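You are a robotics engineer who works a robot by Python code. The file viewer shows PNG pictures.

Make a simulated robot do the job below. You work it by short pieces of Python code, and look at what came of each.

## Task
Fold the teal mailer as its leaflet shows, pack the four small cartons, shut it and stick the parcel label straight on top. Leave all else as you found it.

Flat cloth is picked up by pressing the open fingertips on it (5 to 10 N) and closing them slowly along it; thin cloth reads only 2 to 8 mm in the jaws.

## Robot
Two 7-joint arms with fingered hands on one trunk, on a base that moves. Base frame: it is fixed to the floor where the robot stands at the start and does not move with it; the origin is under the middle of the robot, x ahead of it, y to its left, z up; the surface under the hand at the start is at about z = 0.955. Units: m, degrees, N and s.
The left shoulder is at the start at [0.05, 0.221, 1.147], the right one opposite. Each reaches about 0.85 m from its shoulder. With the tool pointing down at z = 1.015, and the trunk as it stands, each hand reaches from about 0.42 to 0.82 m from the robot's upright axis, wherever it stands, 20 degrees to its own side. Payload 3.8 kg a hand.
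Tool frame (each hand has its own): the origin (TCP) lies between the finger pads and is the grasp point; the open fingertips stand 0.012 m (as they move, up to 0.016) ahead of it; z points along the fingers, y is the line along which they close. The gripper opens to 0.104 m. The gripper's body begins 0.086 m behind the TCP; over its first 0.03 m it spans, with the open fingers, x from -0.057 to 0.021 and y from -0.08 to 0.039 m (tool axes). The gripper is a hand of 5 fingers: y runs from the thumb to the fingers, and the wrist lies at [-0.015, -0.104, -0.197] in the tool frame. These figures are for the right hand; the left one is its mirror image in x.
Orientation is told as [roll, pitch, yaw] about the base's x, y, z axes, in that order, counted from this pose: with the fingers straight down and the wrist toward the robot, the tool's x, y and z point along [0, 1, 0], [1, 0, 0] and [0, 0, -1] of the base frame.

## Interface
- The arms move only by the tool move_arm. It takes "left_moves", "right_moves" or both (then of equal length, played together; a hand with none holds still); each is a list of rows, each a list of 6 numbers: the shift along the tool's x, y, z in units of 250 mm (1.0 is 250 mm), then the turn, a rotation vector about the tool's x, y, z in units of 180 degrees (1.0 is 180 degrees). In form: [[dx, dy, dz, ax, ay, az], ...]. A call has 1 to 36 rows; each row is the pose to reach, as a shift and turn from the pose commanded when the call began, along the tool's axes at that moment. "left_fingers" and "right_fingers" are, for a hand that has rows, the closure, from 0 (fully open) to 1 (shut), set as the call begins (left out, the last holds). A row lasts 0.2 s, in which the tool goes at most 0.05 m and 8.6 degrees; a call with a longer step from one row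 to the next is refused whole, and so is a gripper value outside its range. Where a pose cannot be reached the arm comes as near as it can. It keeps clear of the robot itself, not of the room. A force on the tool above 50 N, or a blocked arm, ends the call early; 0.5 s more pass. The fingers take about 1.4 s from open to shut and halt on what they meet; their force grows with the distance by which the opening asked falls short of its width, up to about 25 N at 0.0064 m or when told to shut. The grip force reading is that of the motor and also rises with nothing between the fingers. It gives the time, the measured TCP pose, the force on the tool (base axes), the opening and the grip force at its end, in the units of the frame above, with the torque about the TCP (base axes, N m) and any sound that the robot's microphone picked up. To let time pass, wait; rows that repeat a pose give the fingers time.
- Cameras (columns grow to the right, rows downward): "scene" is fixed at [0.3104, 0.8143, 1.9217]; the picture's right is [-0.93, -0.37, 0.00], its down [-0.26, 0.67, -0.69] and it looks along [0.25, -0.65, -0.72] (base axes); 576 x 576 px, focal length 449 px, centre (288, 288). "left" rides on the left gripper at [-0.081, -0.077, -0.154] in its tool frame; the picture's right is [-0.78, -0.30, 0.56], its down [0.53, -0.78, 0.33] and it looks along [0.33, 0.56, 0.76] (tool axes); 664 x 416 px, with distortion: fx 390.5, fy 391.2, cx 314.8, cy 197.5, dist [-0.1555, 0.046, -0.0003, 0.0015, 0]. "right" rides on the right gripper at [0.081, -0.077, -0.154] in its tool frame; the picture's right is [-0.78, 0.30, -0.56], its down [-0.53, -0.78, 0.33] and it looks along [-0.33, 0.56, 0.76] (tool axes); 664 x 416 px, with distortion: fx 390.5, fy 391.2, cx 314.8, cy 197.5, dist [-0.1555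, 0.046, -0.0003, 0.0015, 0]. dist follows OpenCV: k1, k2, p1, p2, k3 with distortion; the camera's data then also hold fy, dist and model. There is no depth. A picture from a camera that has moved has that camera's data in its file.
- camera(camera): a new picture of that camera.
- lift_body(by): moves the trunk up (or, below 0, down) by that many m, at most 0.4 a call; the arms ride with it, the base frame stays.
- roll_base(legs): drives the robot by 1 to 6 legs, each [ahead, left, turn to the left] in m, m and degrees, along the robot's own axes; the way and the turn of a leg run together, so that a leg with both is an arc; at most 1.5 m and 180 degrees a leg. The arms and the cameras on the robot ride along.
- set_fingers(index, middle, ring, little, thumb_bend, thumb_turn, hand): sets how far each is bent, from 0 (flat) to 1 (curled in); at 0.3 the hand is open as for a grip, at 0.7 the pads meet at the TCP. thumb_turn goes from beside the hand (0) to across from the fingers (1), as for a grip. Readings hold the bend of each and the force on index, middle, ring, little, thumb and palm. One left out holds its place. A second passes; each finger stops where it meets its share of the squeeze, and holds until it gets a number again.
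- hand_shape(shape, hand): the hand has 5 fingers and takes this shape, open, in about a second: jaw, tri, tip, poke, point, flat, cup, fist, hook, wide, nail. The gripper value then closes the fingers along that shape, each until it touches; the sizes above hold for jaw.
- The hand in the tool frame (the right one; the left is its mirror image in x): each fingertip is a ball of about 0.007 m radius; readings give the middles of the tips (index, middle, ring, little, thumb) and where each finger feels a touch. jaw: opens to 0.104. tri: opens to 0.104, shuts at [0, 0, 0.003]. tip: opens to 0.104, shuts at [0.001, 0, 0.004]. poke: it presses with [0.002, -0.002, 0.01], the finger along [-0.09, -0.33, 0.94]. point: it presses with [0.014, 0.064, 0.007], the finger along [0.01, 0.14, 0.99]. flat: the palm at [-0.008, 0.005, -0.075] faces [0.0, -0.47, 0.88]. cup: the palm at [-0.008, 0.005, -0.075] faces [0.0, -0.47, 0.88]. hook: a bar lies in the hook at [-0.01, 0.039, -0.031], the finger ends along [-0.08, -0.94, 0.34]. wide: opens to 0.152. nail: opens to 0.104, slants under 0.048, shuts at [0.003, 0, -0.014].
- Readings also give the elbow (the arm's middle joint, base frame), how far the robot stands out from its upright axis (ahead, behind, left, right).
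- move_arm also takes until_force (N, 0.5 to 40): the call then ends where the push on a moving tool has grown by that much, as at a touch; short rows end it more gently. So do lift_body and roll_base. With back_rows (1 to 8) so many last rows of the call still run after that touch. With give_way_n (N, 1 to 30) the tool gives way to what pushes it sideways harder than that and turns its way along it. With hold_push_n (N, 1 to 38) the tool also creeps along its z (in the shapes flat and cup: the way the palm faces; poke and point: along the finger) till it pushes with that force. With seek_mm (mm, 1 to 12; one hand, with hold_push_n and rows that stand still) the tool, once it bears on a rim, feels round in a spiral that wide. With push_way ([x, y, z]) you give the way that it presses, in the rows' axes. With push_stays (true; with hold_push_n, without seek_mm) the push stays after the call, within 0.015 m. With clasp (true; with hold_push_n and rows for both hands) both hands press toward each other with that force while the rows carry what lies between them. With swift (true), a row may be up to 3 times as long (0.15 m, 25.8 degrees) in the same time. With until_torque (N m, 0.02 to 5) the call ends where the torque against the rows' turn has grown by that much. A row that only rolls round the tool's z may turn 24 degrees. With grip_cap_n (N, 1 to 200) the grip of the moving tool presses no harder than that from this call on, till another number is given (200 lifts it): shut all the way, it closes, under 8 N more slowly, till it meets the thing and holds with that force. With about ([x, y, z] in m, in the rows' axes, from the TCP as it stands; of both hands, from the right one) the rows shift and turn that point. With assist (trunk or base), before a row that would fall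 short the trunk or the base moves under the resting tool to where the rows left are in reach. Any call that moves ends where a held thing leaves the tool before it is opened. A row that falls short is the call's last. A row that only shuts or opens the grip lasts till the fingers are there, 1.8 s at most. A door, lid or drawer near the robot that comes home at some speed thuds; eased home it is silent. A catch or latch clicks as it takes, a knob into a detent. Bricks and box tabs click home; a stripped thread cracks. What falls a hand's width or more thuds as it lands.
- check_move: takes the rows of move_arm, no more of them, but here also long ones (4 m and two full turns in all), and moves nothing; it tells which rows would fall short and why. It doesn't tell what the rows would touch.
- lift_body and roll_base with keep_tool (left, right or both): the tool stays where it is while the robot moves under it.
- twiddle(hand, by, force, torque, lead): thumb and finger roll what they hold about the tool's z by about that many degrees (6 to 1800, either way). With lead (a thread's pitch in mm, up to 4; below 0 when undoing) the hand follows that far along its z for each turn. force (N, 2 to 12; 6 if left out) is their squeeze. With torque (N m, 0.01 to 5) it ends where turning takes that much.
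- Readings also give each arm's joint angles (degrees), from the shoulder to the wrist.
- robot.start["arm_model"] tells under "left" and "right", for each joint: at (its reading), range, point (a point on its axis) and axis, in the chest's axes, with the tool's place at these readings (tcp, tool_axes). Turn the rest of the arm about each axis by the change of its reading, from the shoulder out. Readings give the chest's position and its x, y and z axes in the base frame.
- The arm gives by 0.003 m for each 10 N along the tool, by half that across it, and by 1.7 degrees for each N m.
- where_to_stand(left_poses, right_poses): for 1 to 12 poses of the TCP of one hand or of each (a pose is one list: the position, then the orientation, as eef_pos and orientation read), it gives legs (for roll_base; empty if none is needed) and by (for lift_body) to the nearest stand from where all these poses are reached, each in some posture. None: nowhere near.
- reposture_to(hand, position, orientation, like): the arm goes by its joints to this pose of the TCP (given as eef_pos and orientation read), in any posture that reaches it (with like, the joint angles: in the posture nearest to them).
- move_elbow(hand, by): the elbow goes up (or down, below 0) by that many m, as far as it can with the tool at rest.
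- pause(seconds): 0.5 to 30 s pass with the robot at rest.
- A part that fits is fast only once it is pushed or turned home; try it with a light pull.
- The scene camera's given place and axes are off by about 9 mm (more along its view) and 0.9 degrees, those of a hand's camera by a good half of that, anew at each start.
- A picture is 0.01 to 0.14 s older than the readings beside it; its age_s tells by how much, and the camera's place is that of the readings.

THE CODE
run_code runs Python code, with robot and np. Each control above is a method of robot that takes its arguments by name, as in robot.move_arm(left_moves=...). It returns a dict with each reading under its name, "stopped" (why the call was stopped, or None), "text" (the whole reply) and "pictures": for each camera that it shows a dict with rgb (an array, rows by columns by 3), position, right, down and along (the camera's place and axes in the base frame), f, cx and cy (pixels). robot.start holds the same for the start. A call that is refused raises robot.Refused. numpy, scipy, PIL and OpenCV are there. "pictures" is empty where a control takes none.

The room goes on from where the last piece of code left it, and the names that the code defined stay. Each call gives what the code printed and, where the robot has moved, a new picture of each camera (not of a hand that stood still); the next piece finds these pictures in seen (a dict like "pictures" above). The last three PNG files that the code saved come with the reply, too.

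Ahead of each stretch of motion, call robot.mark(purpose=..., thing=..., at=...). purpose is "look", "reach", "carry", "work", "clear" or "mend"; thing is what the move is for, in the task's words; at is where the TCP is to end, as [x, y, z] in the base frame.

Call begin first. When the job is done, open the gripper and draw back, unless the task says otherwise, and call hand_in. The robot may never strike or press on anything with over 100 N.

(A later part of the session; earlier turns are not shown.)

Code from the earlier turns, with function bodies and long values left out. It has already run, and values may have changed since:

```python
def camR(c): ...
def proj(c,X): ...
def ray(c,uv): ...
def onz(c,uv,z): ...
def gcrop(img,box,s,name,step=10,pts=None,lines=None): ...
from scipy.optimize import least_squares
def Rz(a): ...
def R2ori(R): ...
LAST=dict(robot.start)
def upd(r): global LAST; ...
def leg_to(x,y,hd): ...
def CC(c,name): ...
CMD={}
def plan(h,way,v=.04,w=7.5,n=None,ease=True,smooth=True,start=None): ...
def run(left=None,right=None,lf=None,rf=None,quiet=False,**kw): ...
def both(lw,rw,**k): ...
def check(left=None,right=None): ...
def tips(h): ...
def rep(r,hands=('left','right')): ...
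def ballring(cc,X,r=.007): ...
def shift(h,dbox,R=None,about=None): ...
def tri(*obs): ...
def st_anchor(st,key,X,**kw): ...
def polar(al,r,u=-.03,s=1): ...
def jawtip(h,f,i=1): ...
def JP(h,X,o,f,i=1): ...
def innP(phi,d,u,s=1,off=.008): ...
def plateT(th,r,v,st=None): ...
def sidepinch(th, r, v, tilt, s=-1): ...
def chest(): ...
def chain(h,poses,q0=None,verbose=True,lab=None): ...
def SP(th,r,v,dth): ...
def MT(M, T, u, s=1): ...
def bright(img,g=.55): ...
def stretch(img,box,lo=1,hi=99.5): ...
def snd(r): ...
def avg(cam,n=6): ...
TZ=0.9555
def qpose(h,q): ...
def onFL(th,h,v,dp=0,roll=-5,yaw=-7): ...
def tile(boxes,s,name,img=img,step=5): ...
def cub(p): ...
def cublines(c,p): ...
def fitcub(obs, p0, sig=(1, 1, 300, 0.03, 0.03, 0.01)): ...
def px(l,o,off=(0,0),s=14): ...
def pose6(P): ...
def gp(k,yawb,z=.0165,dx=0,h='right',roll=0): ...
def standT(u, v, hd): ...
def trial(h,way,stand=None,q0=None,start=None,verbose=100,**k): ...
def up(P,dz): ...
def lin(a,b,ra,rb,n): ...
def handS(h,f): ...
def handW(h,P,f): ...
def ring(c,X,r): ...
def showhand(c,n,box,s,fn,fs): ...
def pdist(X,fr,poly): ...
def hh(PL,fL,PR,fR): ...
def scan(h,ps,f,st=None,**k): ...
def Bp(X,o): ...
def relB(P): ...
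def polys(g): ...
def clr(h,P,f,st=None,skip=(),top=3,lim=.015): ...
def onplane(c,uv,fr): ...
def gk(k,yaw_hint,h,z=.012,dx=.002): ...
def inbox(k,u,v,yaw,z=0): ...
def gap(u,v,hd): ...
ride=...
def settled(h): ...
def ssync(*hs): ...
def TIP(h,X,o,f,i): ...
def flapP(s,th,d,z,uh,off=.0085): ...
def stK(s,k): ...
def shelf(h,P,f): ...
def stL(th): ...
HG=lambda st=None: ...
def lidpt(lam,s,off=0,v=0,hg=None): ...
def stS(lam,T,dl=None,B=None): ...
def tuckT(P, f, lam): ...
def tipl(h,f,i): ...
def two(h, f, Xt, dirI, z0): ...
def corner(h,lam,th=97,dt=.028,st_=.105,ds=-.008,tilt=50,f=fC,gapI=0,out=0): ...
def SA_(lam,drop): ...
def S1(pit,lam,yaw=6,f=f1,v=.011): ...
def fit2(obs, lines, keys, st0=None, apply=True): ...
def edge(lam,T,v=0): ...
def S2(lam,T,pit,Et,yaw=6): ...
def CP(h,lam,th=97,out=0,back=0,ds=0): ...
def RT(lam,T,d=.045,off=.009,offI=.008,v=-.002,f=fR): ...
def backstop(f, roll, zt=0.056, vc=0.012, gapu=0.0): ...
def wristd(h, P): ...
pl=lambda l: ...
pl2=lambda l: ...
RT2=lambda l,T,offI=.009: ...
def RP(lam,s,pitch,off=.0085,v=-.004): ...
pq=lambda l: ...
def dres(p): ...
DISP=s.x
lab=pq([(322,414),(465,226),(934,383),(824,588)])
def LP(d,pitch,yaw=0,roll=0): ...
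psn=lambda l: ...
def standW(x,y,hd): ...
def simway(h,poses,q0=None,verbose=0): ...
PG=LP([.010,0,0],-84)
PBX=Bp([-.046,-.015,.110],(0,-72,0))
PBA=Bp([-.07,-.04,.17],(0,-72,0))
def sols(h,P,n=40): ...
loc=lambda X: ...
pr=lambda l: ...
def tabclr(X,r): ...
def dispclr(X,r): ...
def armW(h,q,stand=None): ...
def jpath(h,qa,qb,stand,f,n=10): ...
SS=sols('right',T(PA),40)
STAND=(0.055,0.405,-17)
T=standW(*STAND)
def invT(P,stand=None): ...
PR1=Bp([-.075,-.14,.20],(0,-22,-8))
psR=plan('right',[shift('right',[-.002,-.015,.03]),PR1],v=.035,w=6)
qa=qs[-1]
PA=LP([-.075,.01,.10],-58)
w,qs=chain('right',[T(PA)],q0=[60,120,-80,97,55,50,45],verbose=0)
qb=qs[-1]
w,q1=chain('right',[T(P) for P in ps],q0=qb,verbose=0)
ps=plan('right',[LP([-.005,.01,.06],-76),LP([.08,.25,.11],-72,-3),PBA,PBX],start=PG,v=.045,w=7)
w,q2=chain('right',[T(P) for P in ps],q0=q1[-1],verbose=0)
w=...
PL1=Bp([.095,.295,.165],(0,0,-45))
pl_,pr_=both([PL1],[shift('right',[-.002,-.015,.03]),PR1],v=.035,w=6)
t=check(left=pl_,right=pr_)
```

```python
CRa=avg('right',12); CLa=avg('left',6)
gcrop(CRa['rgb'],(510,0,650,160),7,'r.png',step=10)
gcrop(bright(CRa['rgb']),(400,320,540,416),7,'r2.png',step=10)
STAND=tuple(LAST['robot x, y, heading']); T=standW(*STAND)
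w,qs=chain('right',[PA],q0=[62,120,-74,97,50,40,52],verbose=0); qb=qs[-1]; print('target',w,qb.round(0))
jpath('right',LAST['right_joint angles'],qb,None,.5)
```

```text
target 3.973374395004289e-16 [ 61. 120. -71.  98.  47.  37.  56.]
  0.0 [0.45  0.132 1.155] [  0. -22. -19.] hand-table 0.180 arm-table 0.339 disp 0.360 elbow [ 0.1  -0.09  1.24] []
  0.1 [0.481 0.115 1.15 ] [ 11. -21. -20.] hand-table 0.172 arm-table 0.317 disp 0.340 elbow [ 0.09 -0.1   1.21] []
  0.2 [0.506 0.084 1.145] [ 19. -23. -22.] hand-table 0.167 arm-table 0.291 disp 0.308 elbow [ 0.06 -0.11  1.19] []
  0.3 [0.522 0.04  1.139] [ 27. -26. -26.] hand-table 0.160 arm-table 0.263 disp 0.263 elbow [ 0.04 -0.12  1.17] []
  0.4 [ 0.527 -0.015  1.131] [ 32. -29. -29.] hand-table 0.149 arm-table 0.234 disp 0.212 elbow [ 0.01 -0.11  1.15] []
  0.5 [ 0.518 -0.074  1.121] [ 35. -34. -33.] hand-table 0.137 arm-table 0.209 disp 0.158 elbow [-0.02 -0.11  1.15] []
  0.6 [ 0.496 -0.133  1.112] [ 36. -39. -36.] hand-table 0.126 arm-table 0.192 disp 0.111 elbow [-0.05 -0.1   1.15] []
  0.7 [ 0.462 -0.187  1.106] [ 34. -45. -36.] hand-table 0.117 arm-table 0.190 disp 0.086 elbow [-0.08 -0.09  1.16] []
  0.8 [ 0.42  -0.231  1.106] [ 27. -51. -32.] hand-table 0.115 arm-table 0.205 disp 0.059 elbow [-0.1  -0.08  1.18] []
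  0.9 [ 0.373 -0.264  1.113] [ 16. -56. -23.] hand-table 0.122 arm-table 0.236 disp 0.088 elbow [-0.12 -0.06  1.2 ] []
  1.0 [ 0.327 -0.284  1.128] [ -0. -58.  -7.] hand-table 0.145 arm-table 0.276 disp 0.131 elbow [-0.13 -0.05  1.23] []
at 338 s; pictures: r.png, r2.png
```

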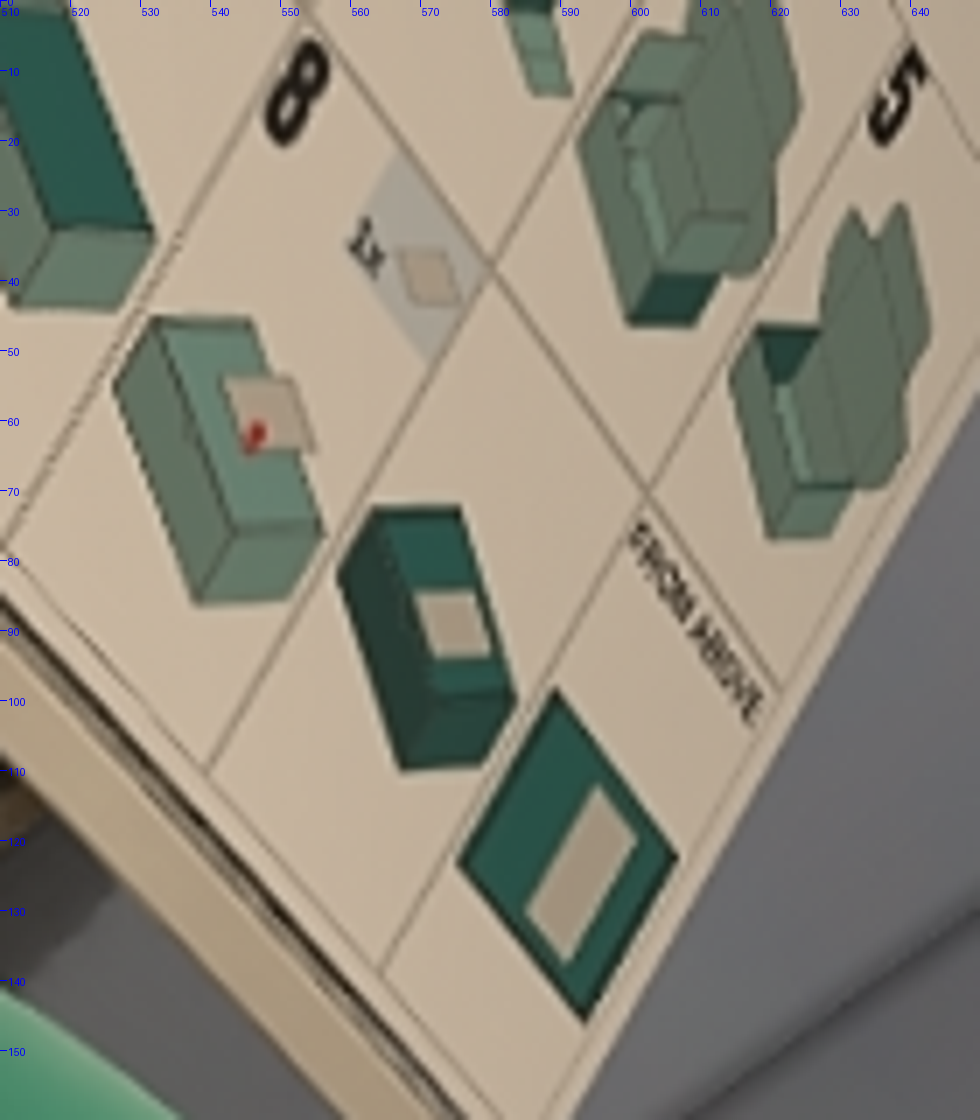

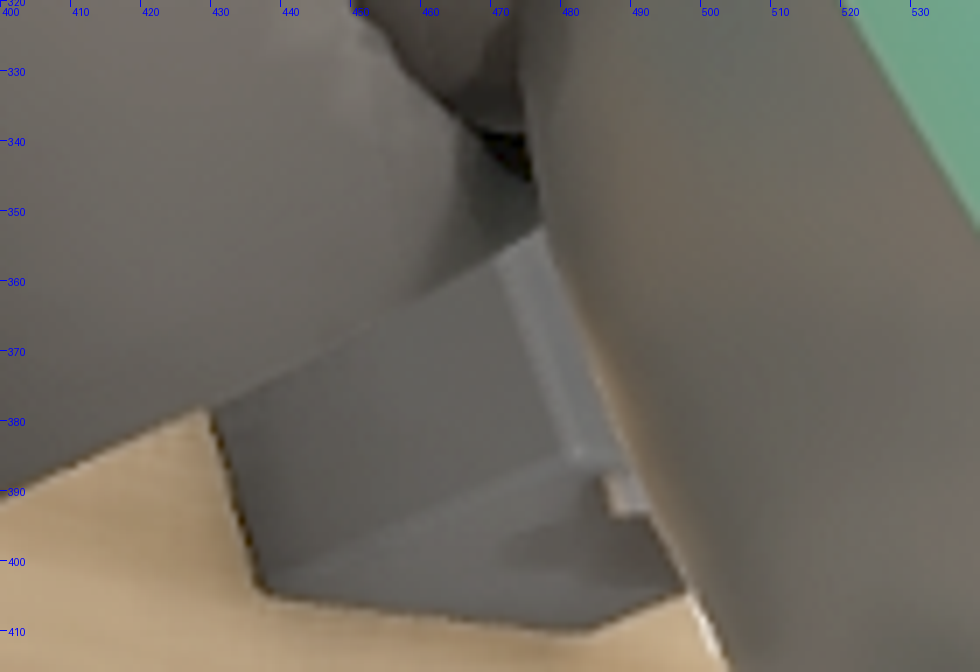

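```python
import cv2
cr=CC(CRa,'right'); und=lambda l:(lambda d:(d@camR(cr).T)[:,:2]/(d@camR(cr).T)[:,2:])(ray(cr,px(l,(510,0),s=7)))
Hm=cv2.getPerspectiveTransform(np.float32(und([(555,688),(680,857),(585,1023),(457,862)])),np.float32([[0,1],[1,1],[1,0],[0,0]]))
L_=cv2.perspectiveTransform(np.float32(und([(598,783),(638,838),(565,965),(523,912)]))[None],Hm)[0]; print(L_.round(3),L_.mean(0).round(3))
Hm=cv2.getPerspectiveTransform(np.float32(und([(373,507),(461,506),(517,692),(436,697)])),np.float32([[0,0],[0,1],[1,1],[1,0]]))
L_=cv2.perspectiveTransform(np.float32(und([(474,590),(493,655),(434,658),(413,592)]))[None],Hm)[0]; print(L_.round(3),L_.mean(0).round(3))
robot.mark(purpose='reach',thing='parcel label',at=PA[0].tolist())
try:
    r=upd(robot.reposture_to(hand='right',position=PA[0].tolist(),orientation=R2ori(PA[1]).tolist(),like=qb.tolist())); CMD['right']=PA; rep(r,['right']); print(r['text'][:300])
except robot.Refused as e: print('refused',e)
```

```text
[[0.425 0.876]
 [0.751 0.871]
 [0.748 0.113]
 [0.417 0.111]] [0.585 0.493]
[[0.435 0.85 ]
 [0.788 0.841]
 [0.788 0.125]
 [0.434 0.131]] [0.611 0.487]
t 341.2 stopped: None []
  right box [-0.229  -0.7254  0.1708] ori [ -0.3 -58.    4.4] err [0.7 0.8 0.1] F [ 0.3 -0.4 -1.3] ff [0.0, 0.0, 0.0, 0.0, 0.0, 0.0] open 0.0522 q [62.4, 120.0, -71.5, 98.0, 46.8, 36.8, 55.8]
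     idx [-0.2079 -0.7179  0.1967] mid [-0.2071 -0.7341  0.1965] thumb [-0.2447 -0.7269  0.1401]
time_s: 341.2
left_eef_pos: [0.7029, 0.521, 1.1234]
left_orientation: [-0.3, 0.2, -56.7]
left_wrist_force: [0.1, -0.1, -0.6]
left_moment: [-0.01, -0.01, -0.01]
left_opening: 0.0309
left_grip_force: 0.1
left_shape: jaw
left_bend: [0.58, 0.58, 0.58, 0.58, 0.59, 1.0]
left_finger forces: [0.1, 0.0, 0.1,
at 341 s; pictures: scene, right
```

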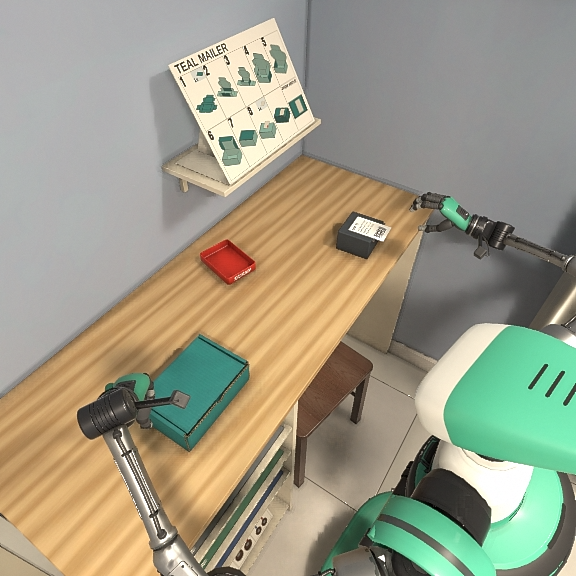

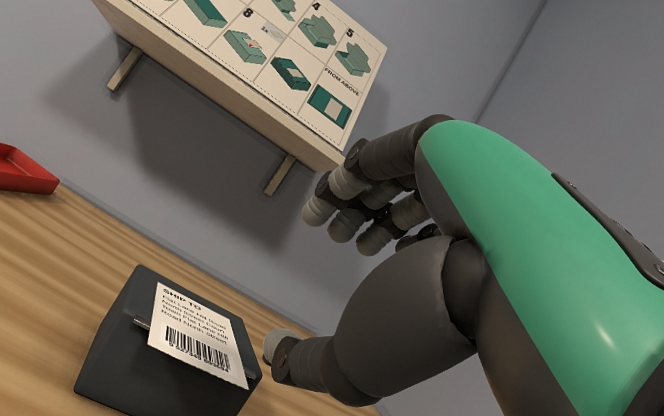

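```python
CRb=avg('right',10); CSb=avg('scene',12)
gcrop(CRb['rgb'],(60,250,290,416),5,'r.png',step=10)
gcrop(CRb['rgb'],(210,10,390,170),6,'r2.png',step=10)
gcrop(CSb['rgb'],(325,180,470,270),8,'s.png',step=10,lines=[ballring(CC(CSb,'scene'),X) for X in tips('right')])
```

```text
Traceback (most recent call last):
  File "code241", line 5, in <module>
    gcrop(CSb['rgb'],(325,180,470,270),8,'s.png',step=10,lines=[ballring(CC(CSb,'scene'),X) for X in tips('right')])
    ~~~~~^^^^^^^^^^^^^^^^^^^^^^^^^^^^^^^^^^^^^^^^^^^^^^^^^^^^^^^^^^^^^^^^^^^^^^^^^^^^^^^^^^^^^^^^^^^^^^^^^^^^^^^^^^^
  File "code5", line 18, in gcrop
    d.line([tuple((p-[x0,y0])*s) for p in l],fill=col,width=1)
                   ~^~~~~~~~
ValueError: operands could not be broadcast together with shapes (3,) (2,)
at 341 s; pictures: r.png, r2.png
```

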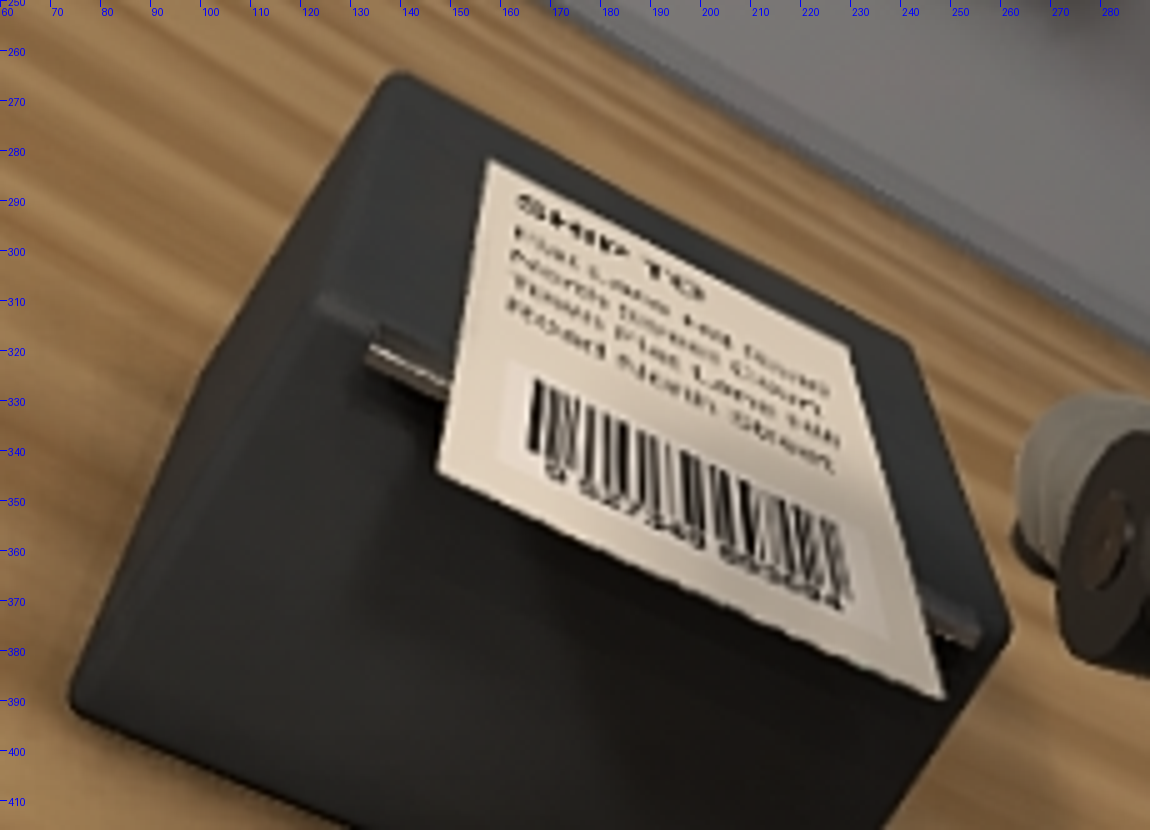

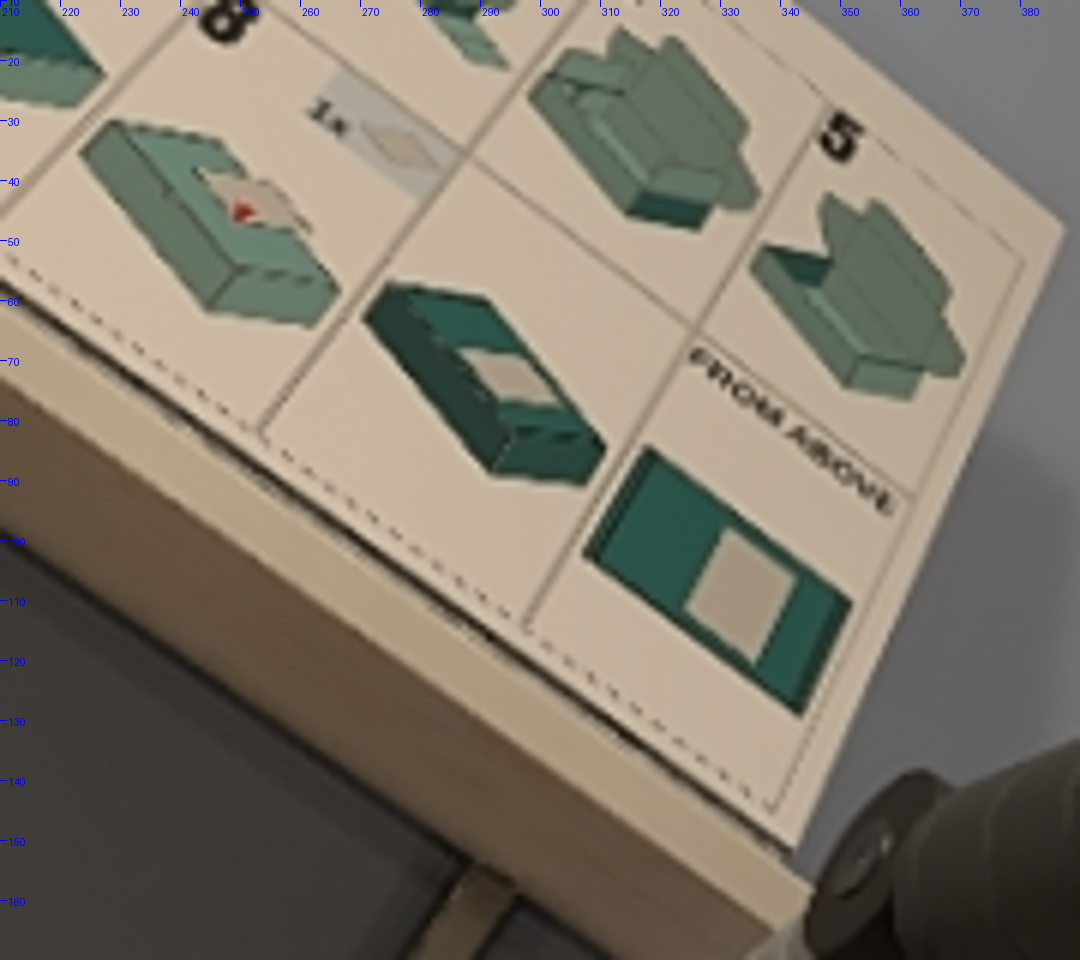

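```python
cr=CC(CRb,'right'); cs=CC(CSb,'scene')
und=lambda l:(lambda d:(d@camR(cr).T)[:,:2]/(d@camR(cr).T)[:,2:])(ray(cr,px(l,(210,10),s=6)))
Hm=cv2.getPerspectiveTransform(np.float32(und([(647,446),(853,603),(803,718),(582,552)])),np.float32([[0,1],[1,1],[1,0],[0,0]]))
L_=cv2.perspectiveTransform(np.float32(und([(727,528),(797,579),(755,663),(683,609)]))[None],Hm)[0]; print(L_.round(3),L_.mean(0).round(3))
labR=np.array(px([(488,158),(850,347),(946,700),(436,470)],(60,250),s=5))
Xs=[]
for a,b in zip(labR,lab):
    X,e=tri(('right',CRb,a),('scene',CSb,b)); Xs.append(X); print(X.round(4),round(e,4))
def lres(p,both=True):
    x,y,z,yaw,L,Wd=p; P=np.array([x,y,z])+np.array([[L,Wd/2,0],[L,-Wd/2,0],[0,-Wd/2,0],[0,Wd/2,0]])@Rz(yaw).T
    return np.r_[(proj(cr,P)-labR).ravel()/.5,(proj(cs,P)-lab).ravel()/.7]
s=least_squares(lres,[.4,-.303,1.028,-7,.115,.076],x_scale=[.001,.001,.001,1,.001,.001]); print(s.x.round(4),s.fun.round(1),np.sqrt(np.diag(np.linalg.inv(s.jac.T@s.jac))).round(4)); LF=s.x
print('disp corner (table)',onz(cr,px([(72,712)],(60,250),s=5),TZ).round(4), np.array([DISP[0],DISP[1],0])+Rz(DISP[2])@[-DISP[3]/2,DISP[4]/2,0])
print('bar',((onz(cr,px([(368,350),(978,636)],(60,250),s=5),LF[2]-.002)-LF[:3])@Rz(LF[3])).round(4))
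print(relB(settled('right')),relB(CMD['right']))
gcrop(CSb['rgb'],(325,180,470,270),8,'s.png',step=10,lines=[proj(cs,ballring(cs,X)[0] if isinstance(ballring(cs,X),tuple) else ballring(cs,X)) for X in tips('right')])
```

```text
[[0.424 0.854]
 [0.757 0.87 ]
 [0.75  0.115]
 [0.421 0.114]] [0.588 0.488]
[ 0.5214 -0.2777  1.0305] 0.0008
[ 0.5092 -0.3529  1.0323] 0.0003
[ 0.3963 -0.3384  1.0316] 0.0002
[ 0.4037 -0.2622  1.0312] 0.0015
[ 0.4007 -0.3011  1.0317 -7.2158  0.1151  0.0758] [ 0.4 -0.  -1.3  0.3  0.5  0.8 -0.1 -0.8  0.9 -0.7 -0.4 -0.1  0.2 -0.2
 -0.6 -1.4] [0.001  0.0006 0.0005 0.2147 0.001  0.0005]
disp corner (table) [[ 0.4454 -0.2499  0.9555]] [ 0.44134102 -0.24864748  0.        ]
bar [[ 0.0261  0.0493 -0.002 ]
 [ 0.0278 -0.0503 -0.002 ]]
(array([-0.2273308 , -0.72638296,  0.1711194 ]), array([ -0.33384884, -58.05282906,   4.33340641])) (array([-0.22971275, -0.72628477,  0.1707181 ]), array([ 3.97569335e-16, -5.80000000e+01,  4.35792873e+00]))
at 341 s; pictures: s.png
```

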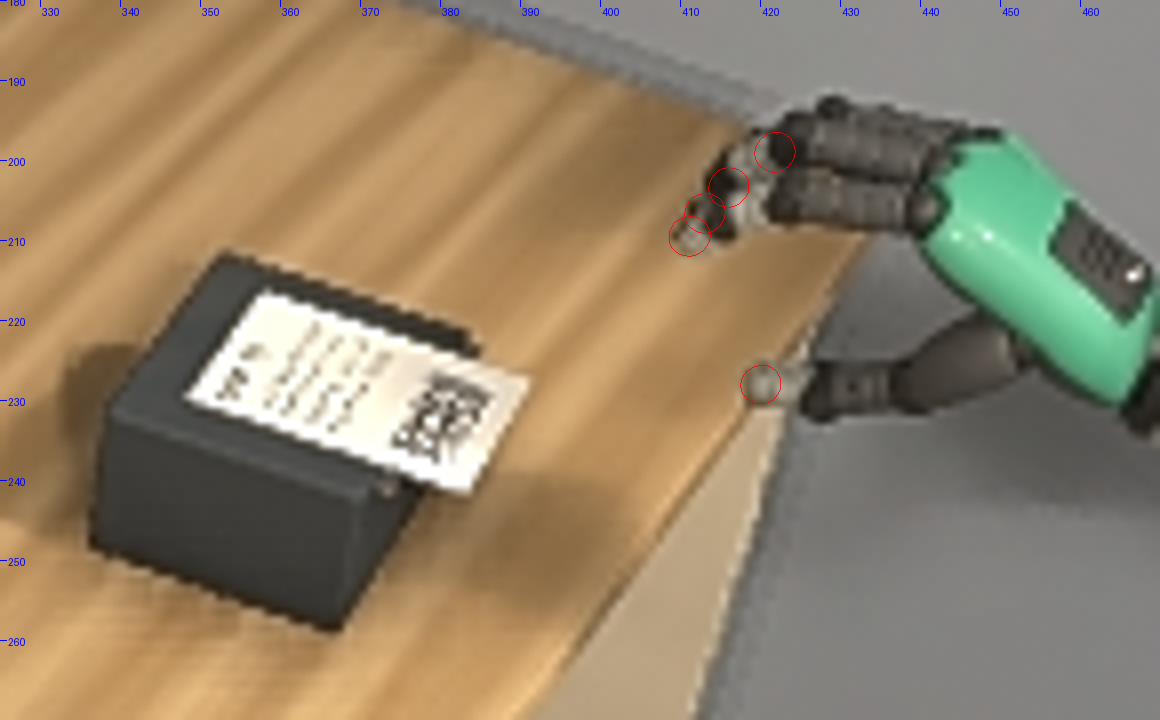

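```python
LN=LF[:3].copy(); LY=float(LF[3]); DISP[5]=LF[2]-TZ-.001
PG=LP([.0075,.002,0.0],-86)
way=[LP([-.048,.004,.025],-76),LP([-.022,.002,.003],-85),PG]
ps=plan('right',way,v=.022,w=5)
for P in ps:
    for f in (.3,.6):
        X,r_,N=handW('right',P,f); print('%.3f %.3f'%(tabclr(X,r_).min(),dispclr(X,r_).min()),end='  |  ')
    print(((P[0]-LN)@Rz(LY)).round(3))
w,qs=chain('right',ps,verbose=0); _,L,rr=armW('right',qs[-1]); print(w,qs[-1].round(0),'arm-table',tabclr(L,rr).min(),L[[5,-1]].round(2))
t=check(right=ps)
if 'every row' in t:
    robot.mark(purpose='reach',thing='parcel label',at=PG[0].tolist())
    r=upd(robot.hand_shape(shape='tri',hand='right')); print(LAST['right_fingertips'])
    r=run(right=ps,rf=.6)
    CR=avg('right',4); cr=CC(CR,'right')
    PL4=LN+np.array([[LF[4],LF[5]/2,0],[LF[4],-LF[5]/2,0],[0,-LF[5]/2,0],[0,LF[5]/2,0],[LF[4],LF[5]/2,0]])@Rz(LY).T
    gcrop(CR['rgb'],(130,100,490,416),3,'r.png',step=20,lines=[proj(cr,PL4)])
    P=settled('right'); print('settled',((P[0]-LN)@Rz(LY)).round(4),R2ori(Rz(-LY)@P[1]).round(1),((P[0]+np.array(LAST['right_fingertips'])@P[1].T-LN)@Rz(LY)).round(4))
```

```text
0.127 0.123  |  0.137 0.122  |  [-0.074  0.007  0.086]
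0.104 0.108  |  0.114 0.106  |  [-0.068  0.006  0.065]
0.080 0.094  |  0.092 0.090  |  [-0.06   0.005  0.046]
0.059 0.081  |  0.072 0.077  |  [-0.051  0.004  0.029]
0.040 0.066  |  0.055 0.063  |  [-0.04   0.003  0.014]
0.028 0.047  |  0.040 0.045  |  [-0.024  0.002  0.004]
0.023 0.025  |  0.028 0.024  |  [-0.003  0.002  0.   ]
0.019 0.014  |  0.024 0.013  |  [ 0.008  0.002 -0.   ]
1.051594582922829e-15 [ 48.  86. -73.  73.  75.  70.  24.] arm-table 0.11361017355097038 [[-0.01 -0.11  1.11]
 [ 0.2  -0.29  0.94]]
check: every row is in reach
right fingertips at the last pose, as now bent (base frame): [[0.415, -0.295, 1.064], [0.413, -0.312, 1.064], [0.407, -0.327, 1.065], [0.394, -0.341, 1.067], [0.409, -0.3, 0.998]]
[[0.0077, 0.058, 0.0032], [-0.0097, 0.0588, 0.0045], [-0.0245, -0.0081, -0.0511], [-0.037, -0.009, -0.0557], [0.0007, -0.0586, 0.002]]
t 344.2 stopped: None ["right joints allow a turn about the tool's z of: [90.0, -240.0]"]
  right box [-0.1444 -0.7275  0.0758] ori [  0.3 -85.9   3.9] err [ 2.2 -1.6  1.4] F [ 0.7  0.2 -0.5] ff [0.0, 0.1, 0.0, 0.0, 0.0, 0.0] open 0.0424 q [73.5, 86.4, -100.2, 72.3, 76.8, 71.3, 23.4]
     idx [-0.139  -0.7192  0.1031] mid [-0.1391 -0.7365  0.1039] thumb [-0.1441 -0.7278  0.0465]
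settled [0.0088 0.0007 0.0004] [  1.6 -86.   -1.9] [[ 0.0147  0.0085  0.0277]
 [ 0.0133 -0.0087  0.0284]
 [-0.0476 -0.0247 -0.0029]
 [-0.054  -0.036  -0.0039]
 [ 0.0091  0.0005 -0.0289]]
at 344 s; pictures: scene, right, r.png
```

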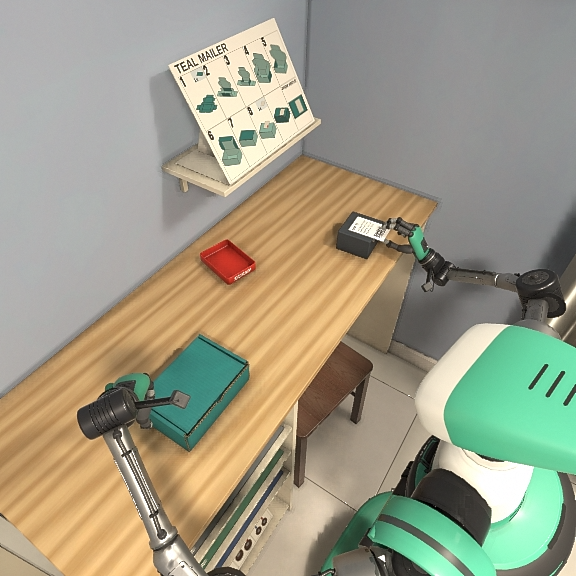

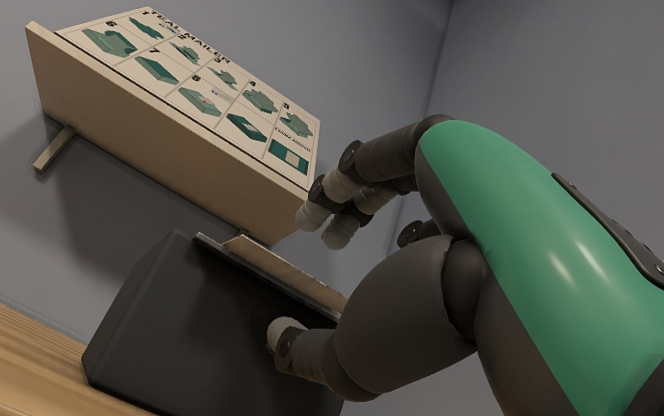

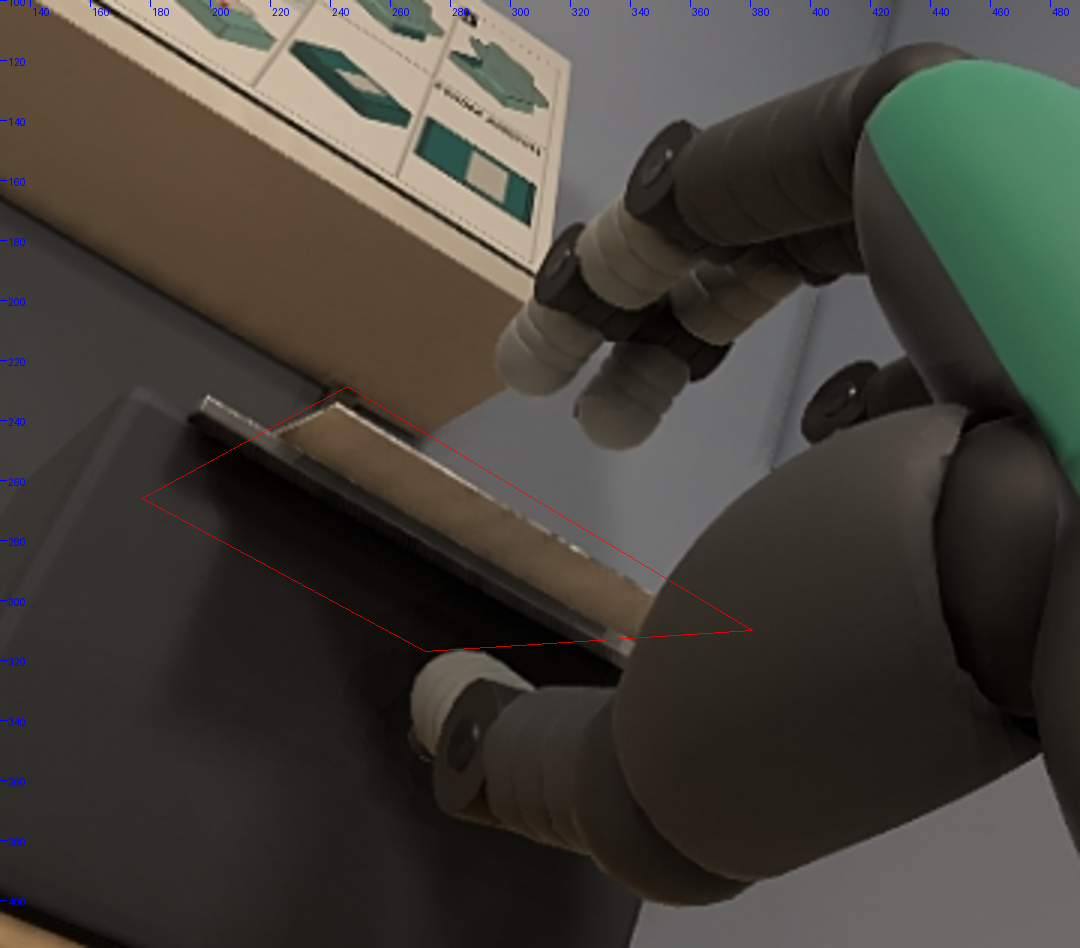

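```python
CRc=avg('right',8); gcrop(CRc['rgb'],(180,210,360,330),6,'r.png',step=10,lines=[proj(CC(CRc,'right'),PL4)])
a=px([(337,403)],(130,100),s=3)[0]
X,e=tri(('right',CRb,labR[3]),('right',CRc,a)); print('near-left',((X-LN)@Rz(LY)).round(4),e)
X,e=tri(('right',CRb,px([(368,350)],(60,250),s=5)[0]),('right',CRc,px([(205,402)],(130,100),s=3)[0])); print('bar-left',((X-LN)@Rz(LY)).round(4),e)
X,e=tri(('right',CRb,px([(72,712)],(60,250),s=5)[0]),('right',CRc,(89,386))); print('disp corner',((X-LN)@Rz(LY)).round(4),X[2],e)
P=settled('right'); print('settled',((P[0]-LN)@Rz(LY)).round(4))
CS=avg('scene',10); cs=CC(CS,'scene'); gcrop(CS['rgb'],(345,205,425,265),12,'s.png',step=10,lines=[proj(cs,PL4)]+[proj(cs,ballring(cs,X)[0] if isinstance(ballring(cs,X),tuple) else ballring(cs,X)) for X in P[0]+np.array(LAST['right_fingertips'])@P[1].T])
```

```text
near-left [ 0.0029  0.0373 -0.0016] 0.0001248522405044605
bar-left [ 0.0278  0.0492 -0.0027] 0.00015105690434687806
disp corner [ 0.0397  0.0569 -0.0775] 0.954267613937856 0.0006936924678128478
settled [0.0088 0.0007 0.0004]
at 344 s; pictures: r.png, s.png
```

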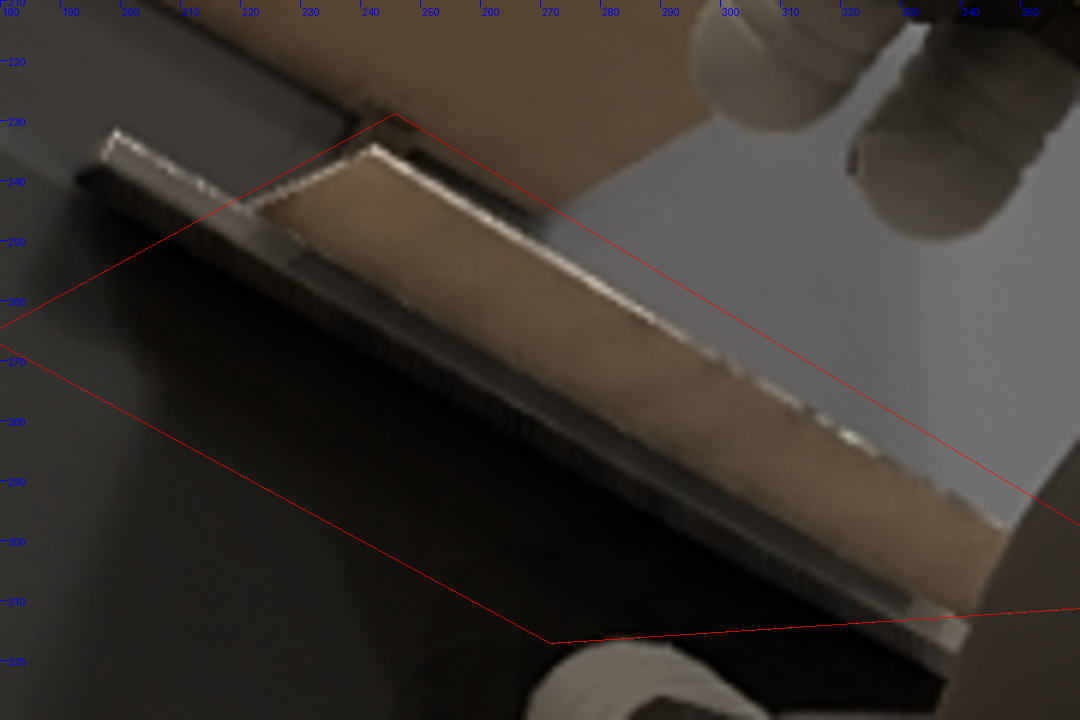

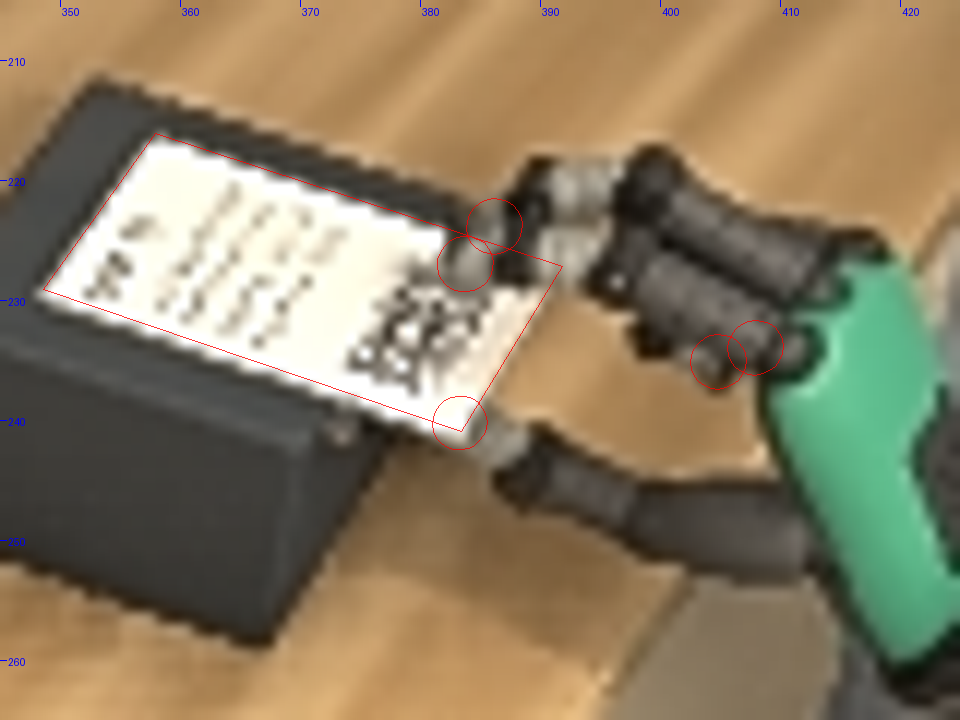

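```python
LN=LN+Rz(LY)@np.array([.0029,-.0006,-.002])
P=CMD['right']; Pn=(P[0]+Rz(LY)@np.array([.0018,0,-.0022]),P[1])
robot.mark(purpose='reach',thing='parcel label',at=Pn[0].tolist())
r=run(right=[Pn,Pn],rf=1.0,grip_cap_n=12)
print(LAST['right_fingertips'],LAST['right_grip_force'])
CR=avg('right',4); gcrop(CR['rgb'],(130,100,490,416),3,'r.png',step=20)
CS=avg('scene',8); gcrop(CS['rgb'],(325,195,425,275),10,'s.png',step=10)
print(robot.camera(camera='right')['text'])
```

```text
t 345.1 stopped: None ["right joints allow a turn about the tool's z of: [90.0, -240.0]"]
  right box [-0.144  -0.7266  0.0729] ori [  0.7 -86.    3.6] err [ 0.7 -0.8  0.7] F [-0.2 -0.4 -1. ] ff [0.1, 0.1, 0.1, 0.1, 0.0, 0.0] open 0.0279 q [73.3, 86.0, -100.3, 72.1, 77.0, 71.5, 23.2]
     idx [-0.1394 -0.7182  0.0922] mid [-0.1384 -0.7358  0.0917] thumb [-0.143  -0.7261  0.0522]
[[0.0081, 0.0196, 0.0039], [-0.0095, 0.0191, 0.0036], [-0.0256, -0.0072, -0.0559], [-0.037, -0.0086, -0.0622], [0.0005, -0.0206, 0.0025]] 0.0
taken
at 346 s; pictures: scene, right, r.png, s.png
```

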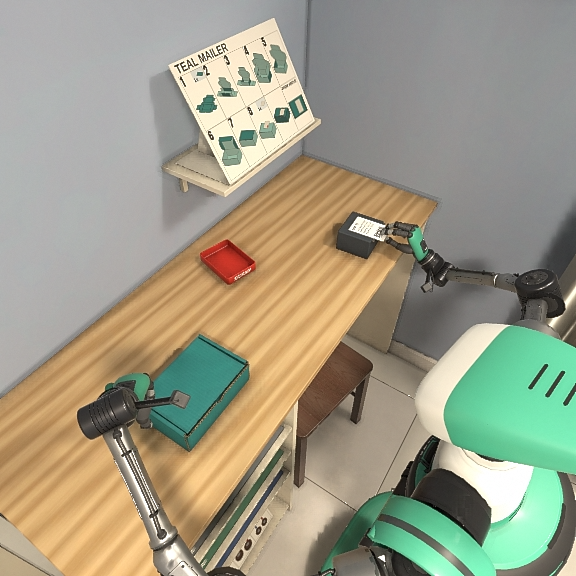

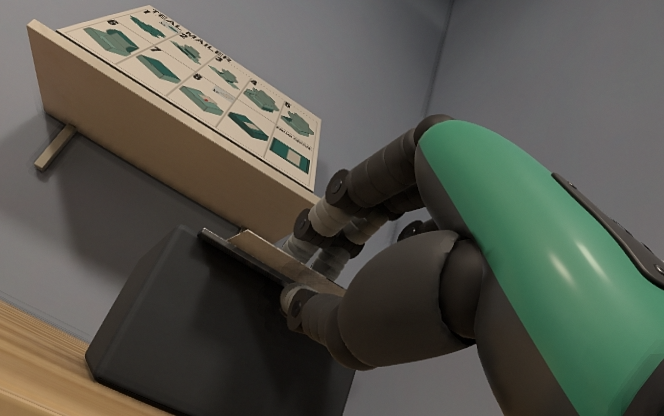

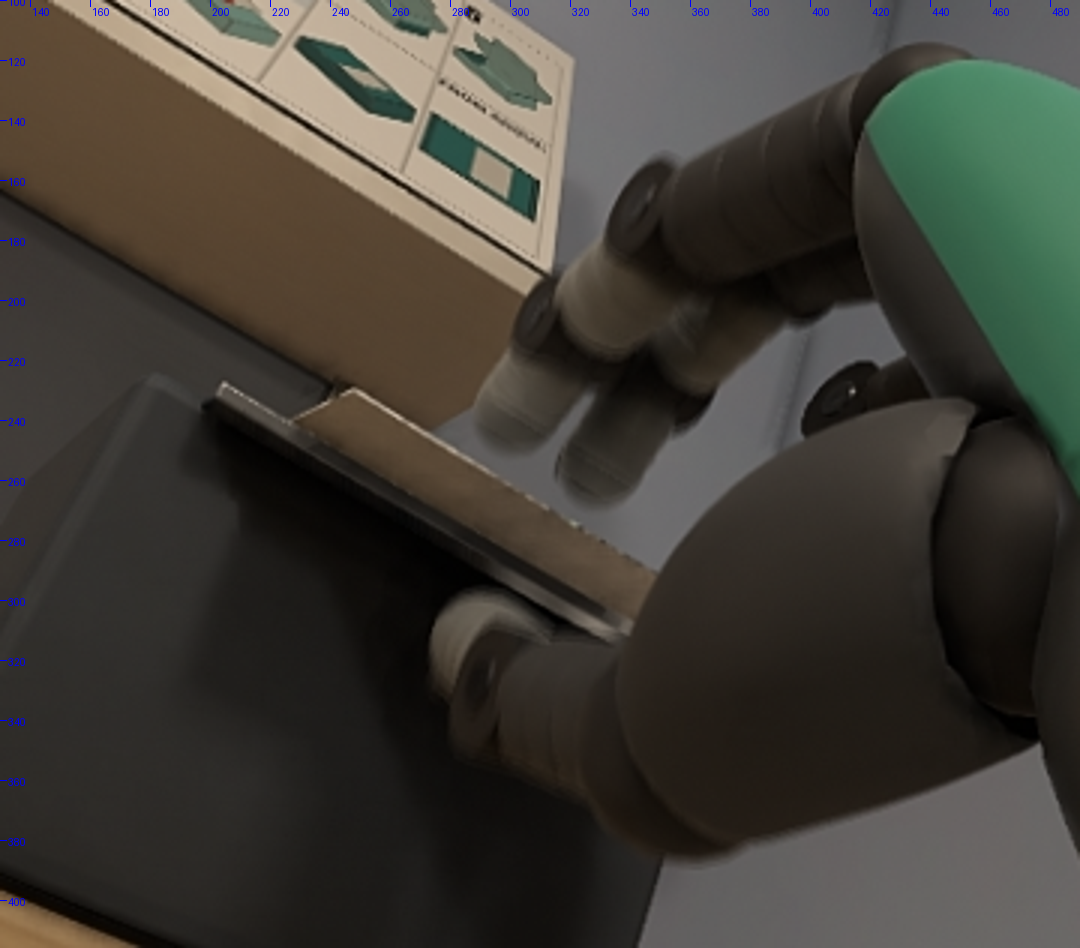

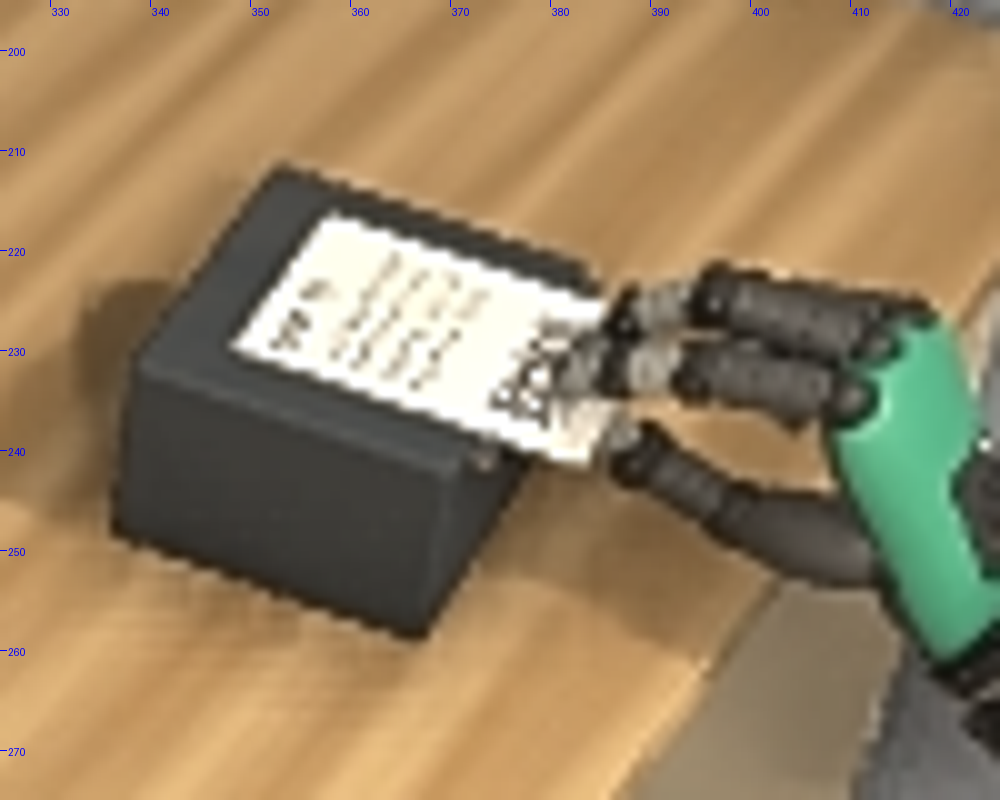

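```python
r=upd(robot.pause(seconds=.5)); rep(r,['right']); print(LAST['right_fingertips'],LAST['right_grip_force'],LAST['right_moment'])
CR=avg('right',4); gcrop(CR['rgb'],(130,100,490,416),3,'r.png',step=20)
CS=avg('scene',8); gcrop(CS['rgb'],(325,195,425,275),10,'s.png',step=10)
```

```text
t 346.4 stopped: None ['left_mean force: [0.03, 0.37, 0.38]', 'right_mean force: [-1.22, 0.09, 0.86]', 'right_touch: [[0.0092, 0.0001, 0.0056], [-0.009, -0.0003, 0.0054], -, -, [0.0001, 0.0002, 0.0036]]']
  right box [-0.1442 -0.7266  0.072 ] ori [  0.7 -86.    3.5] err [ 0.6 -0.8 -0.2] F [-1.4 -0.1 -0.6] ff [1.3, 1.3, 0.0, 0.0, 0.6, 0.0] open 0.0 q [73.3, 86.1, -100.3, 72.1, 77.0, 71.5, 23.2]
     idx [-0.1395 -0.7172  0.0777] mid [-0.1394 -0.7347  0.0771] thumb [-0.1424 -0.7265  0.0654]
[[0.009, 0.006, 0.0049], [-0.0084, 0.0054, 0.0038], [-0.0256, -0.0072, -0.0559], [-0.037, -0.0086, -0.0622], [-0.0001, -0.0065, 0.0022]] 10.6 [-0.04, -0.02, 0.02]
at 346 s; pictures: scene, right, r.png, s.png
```

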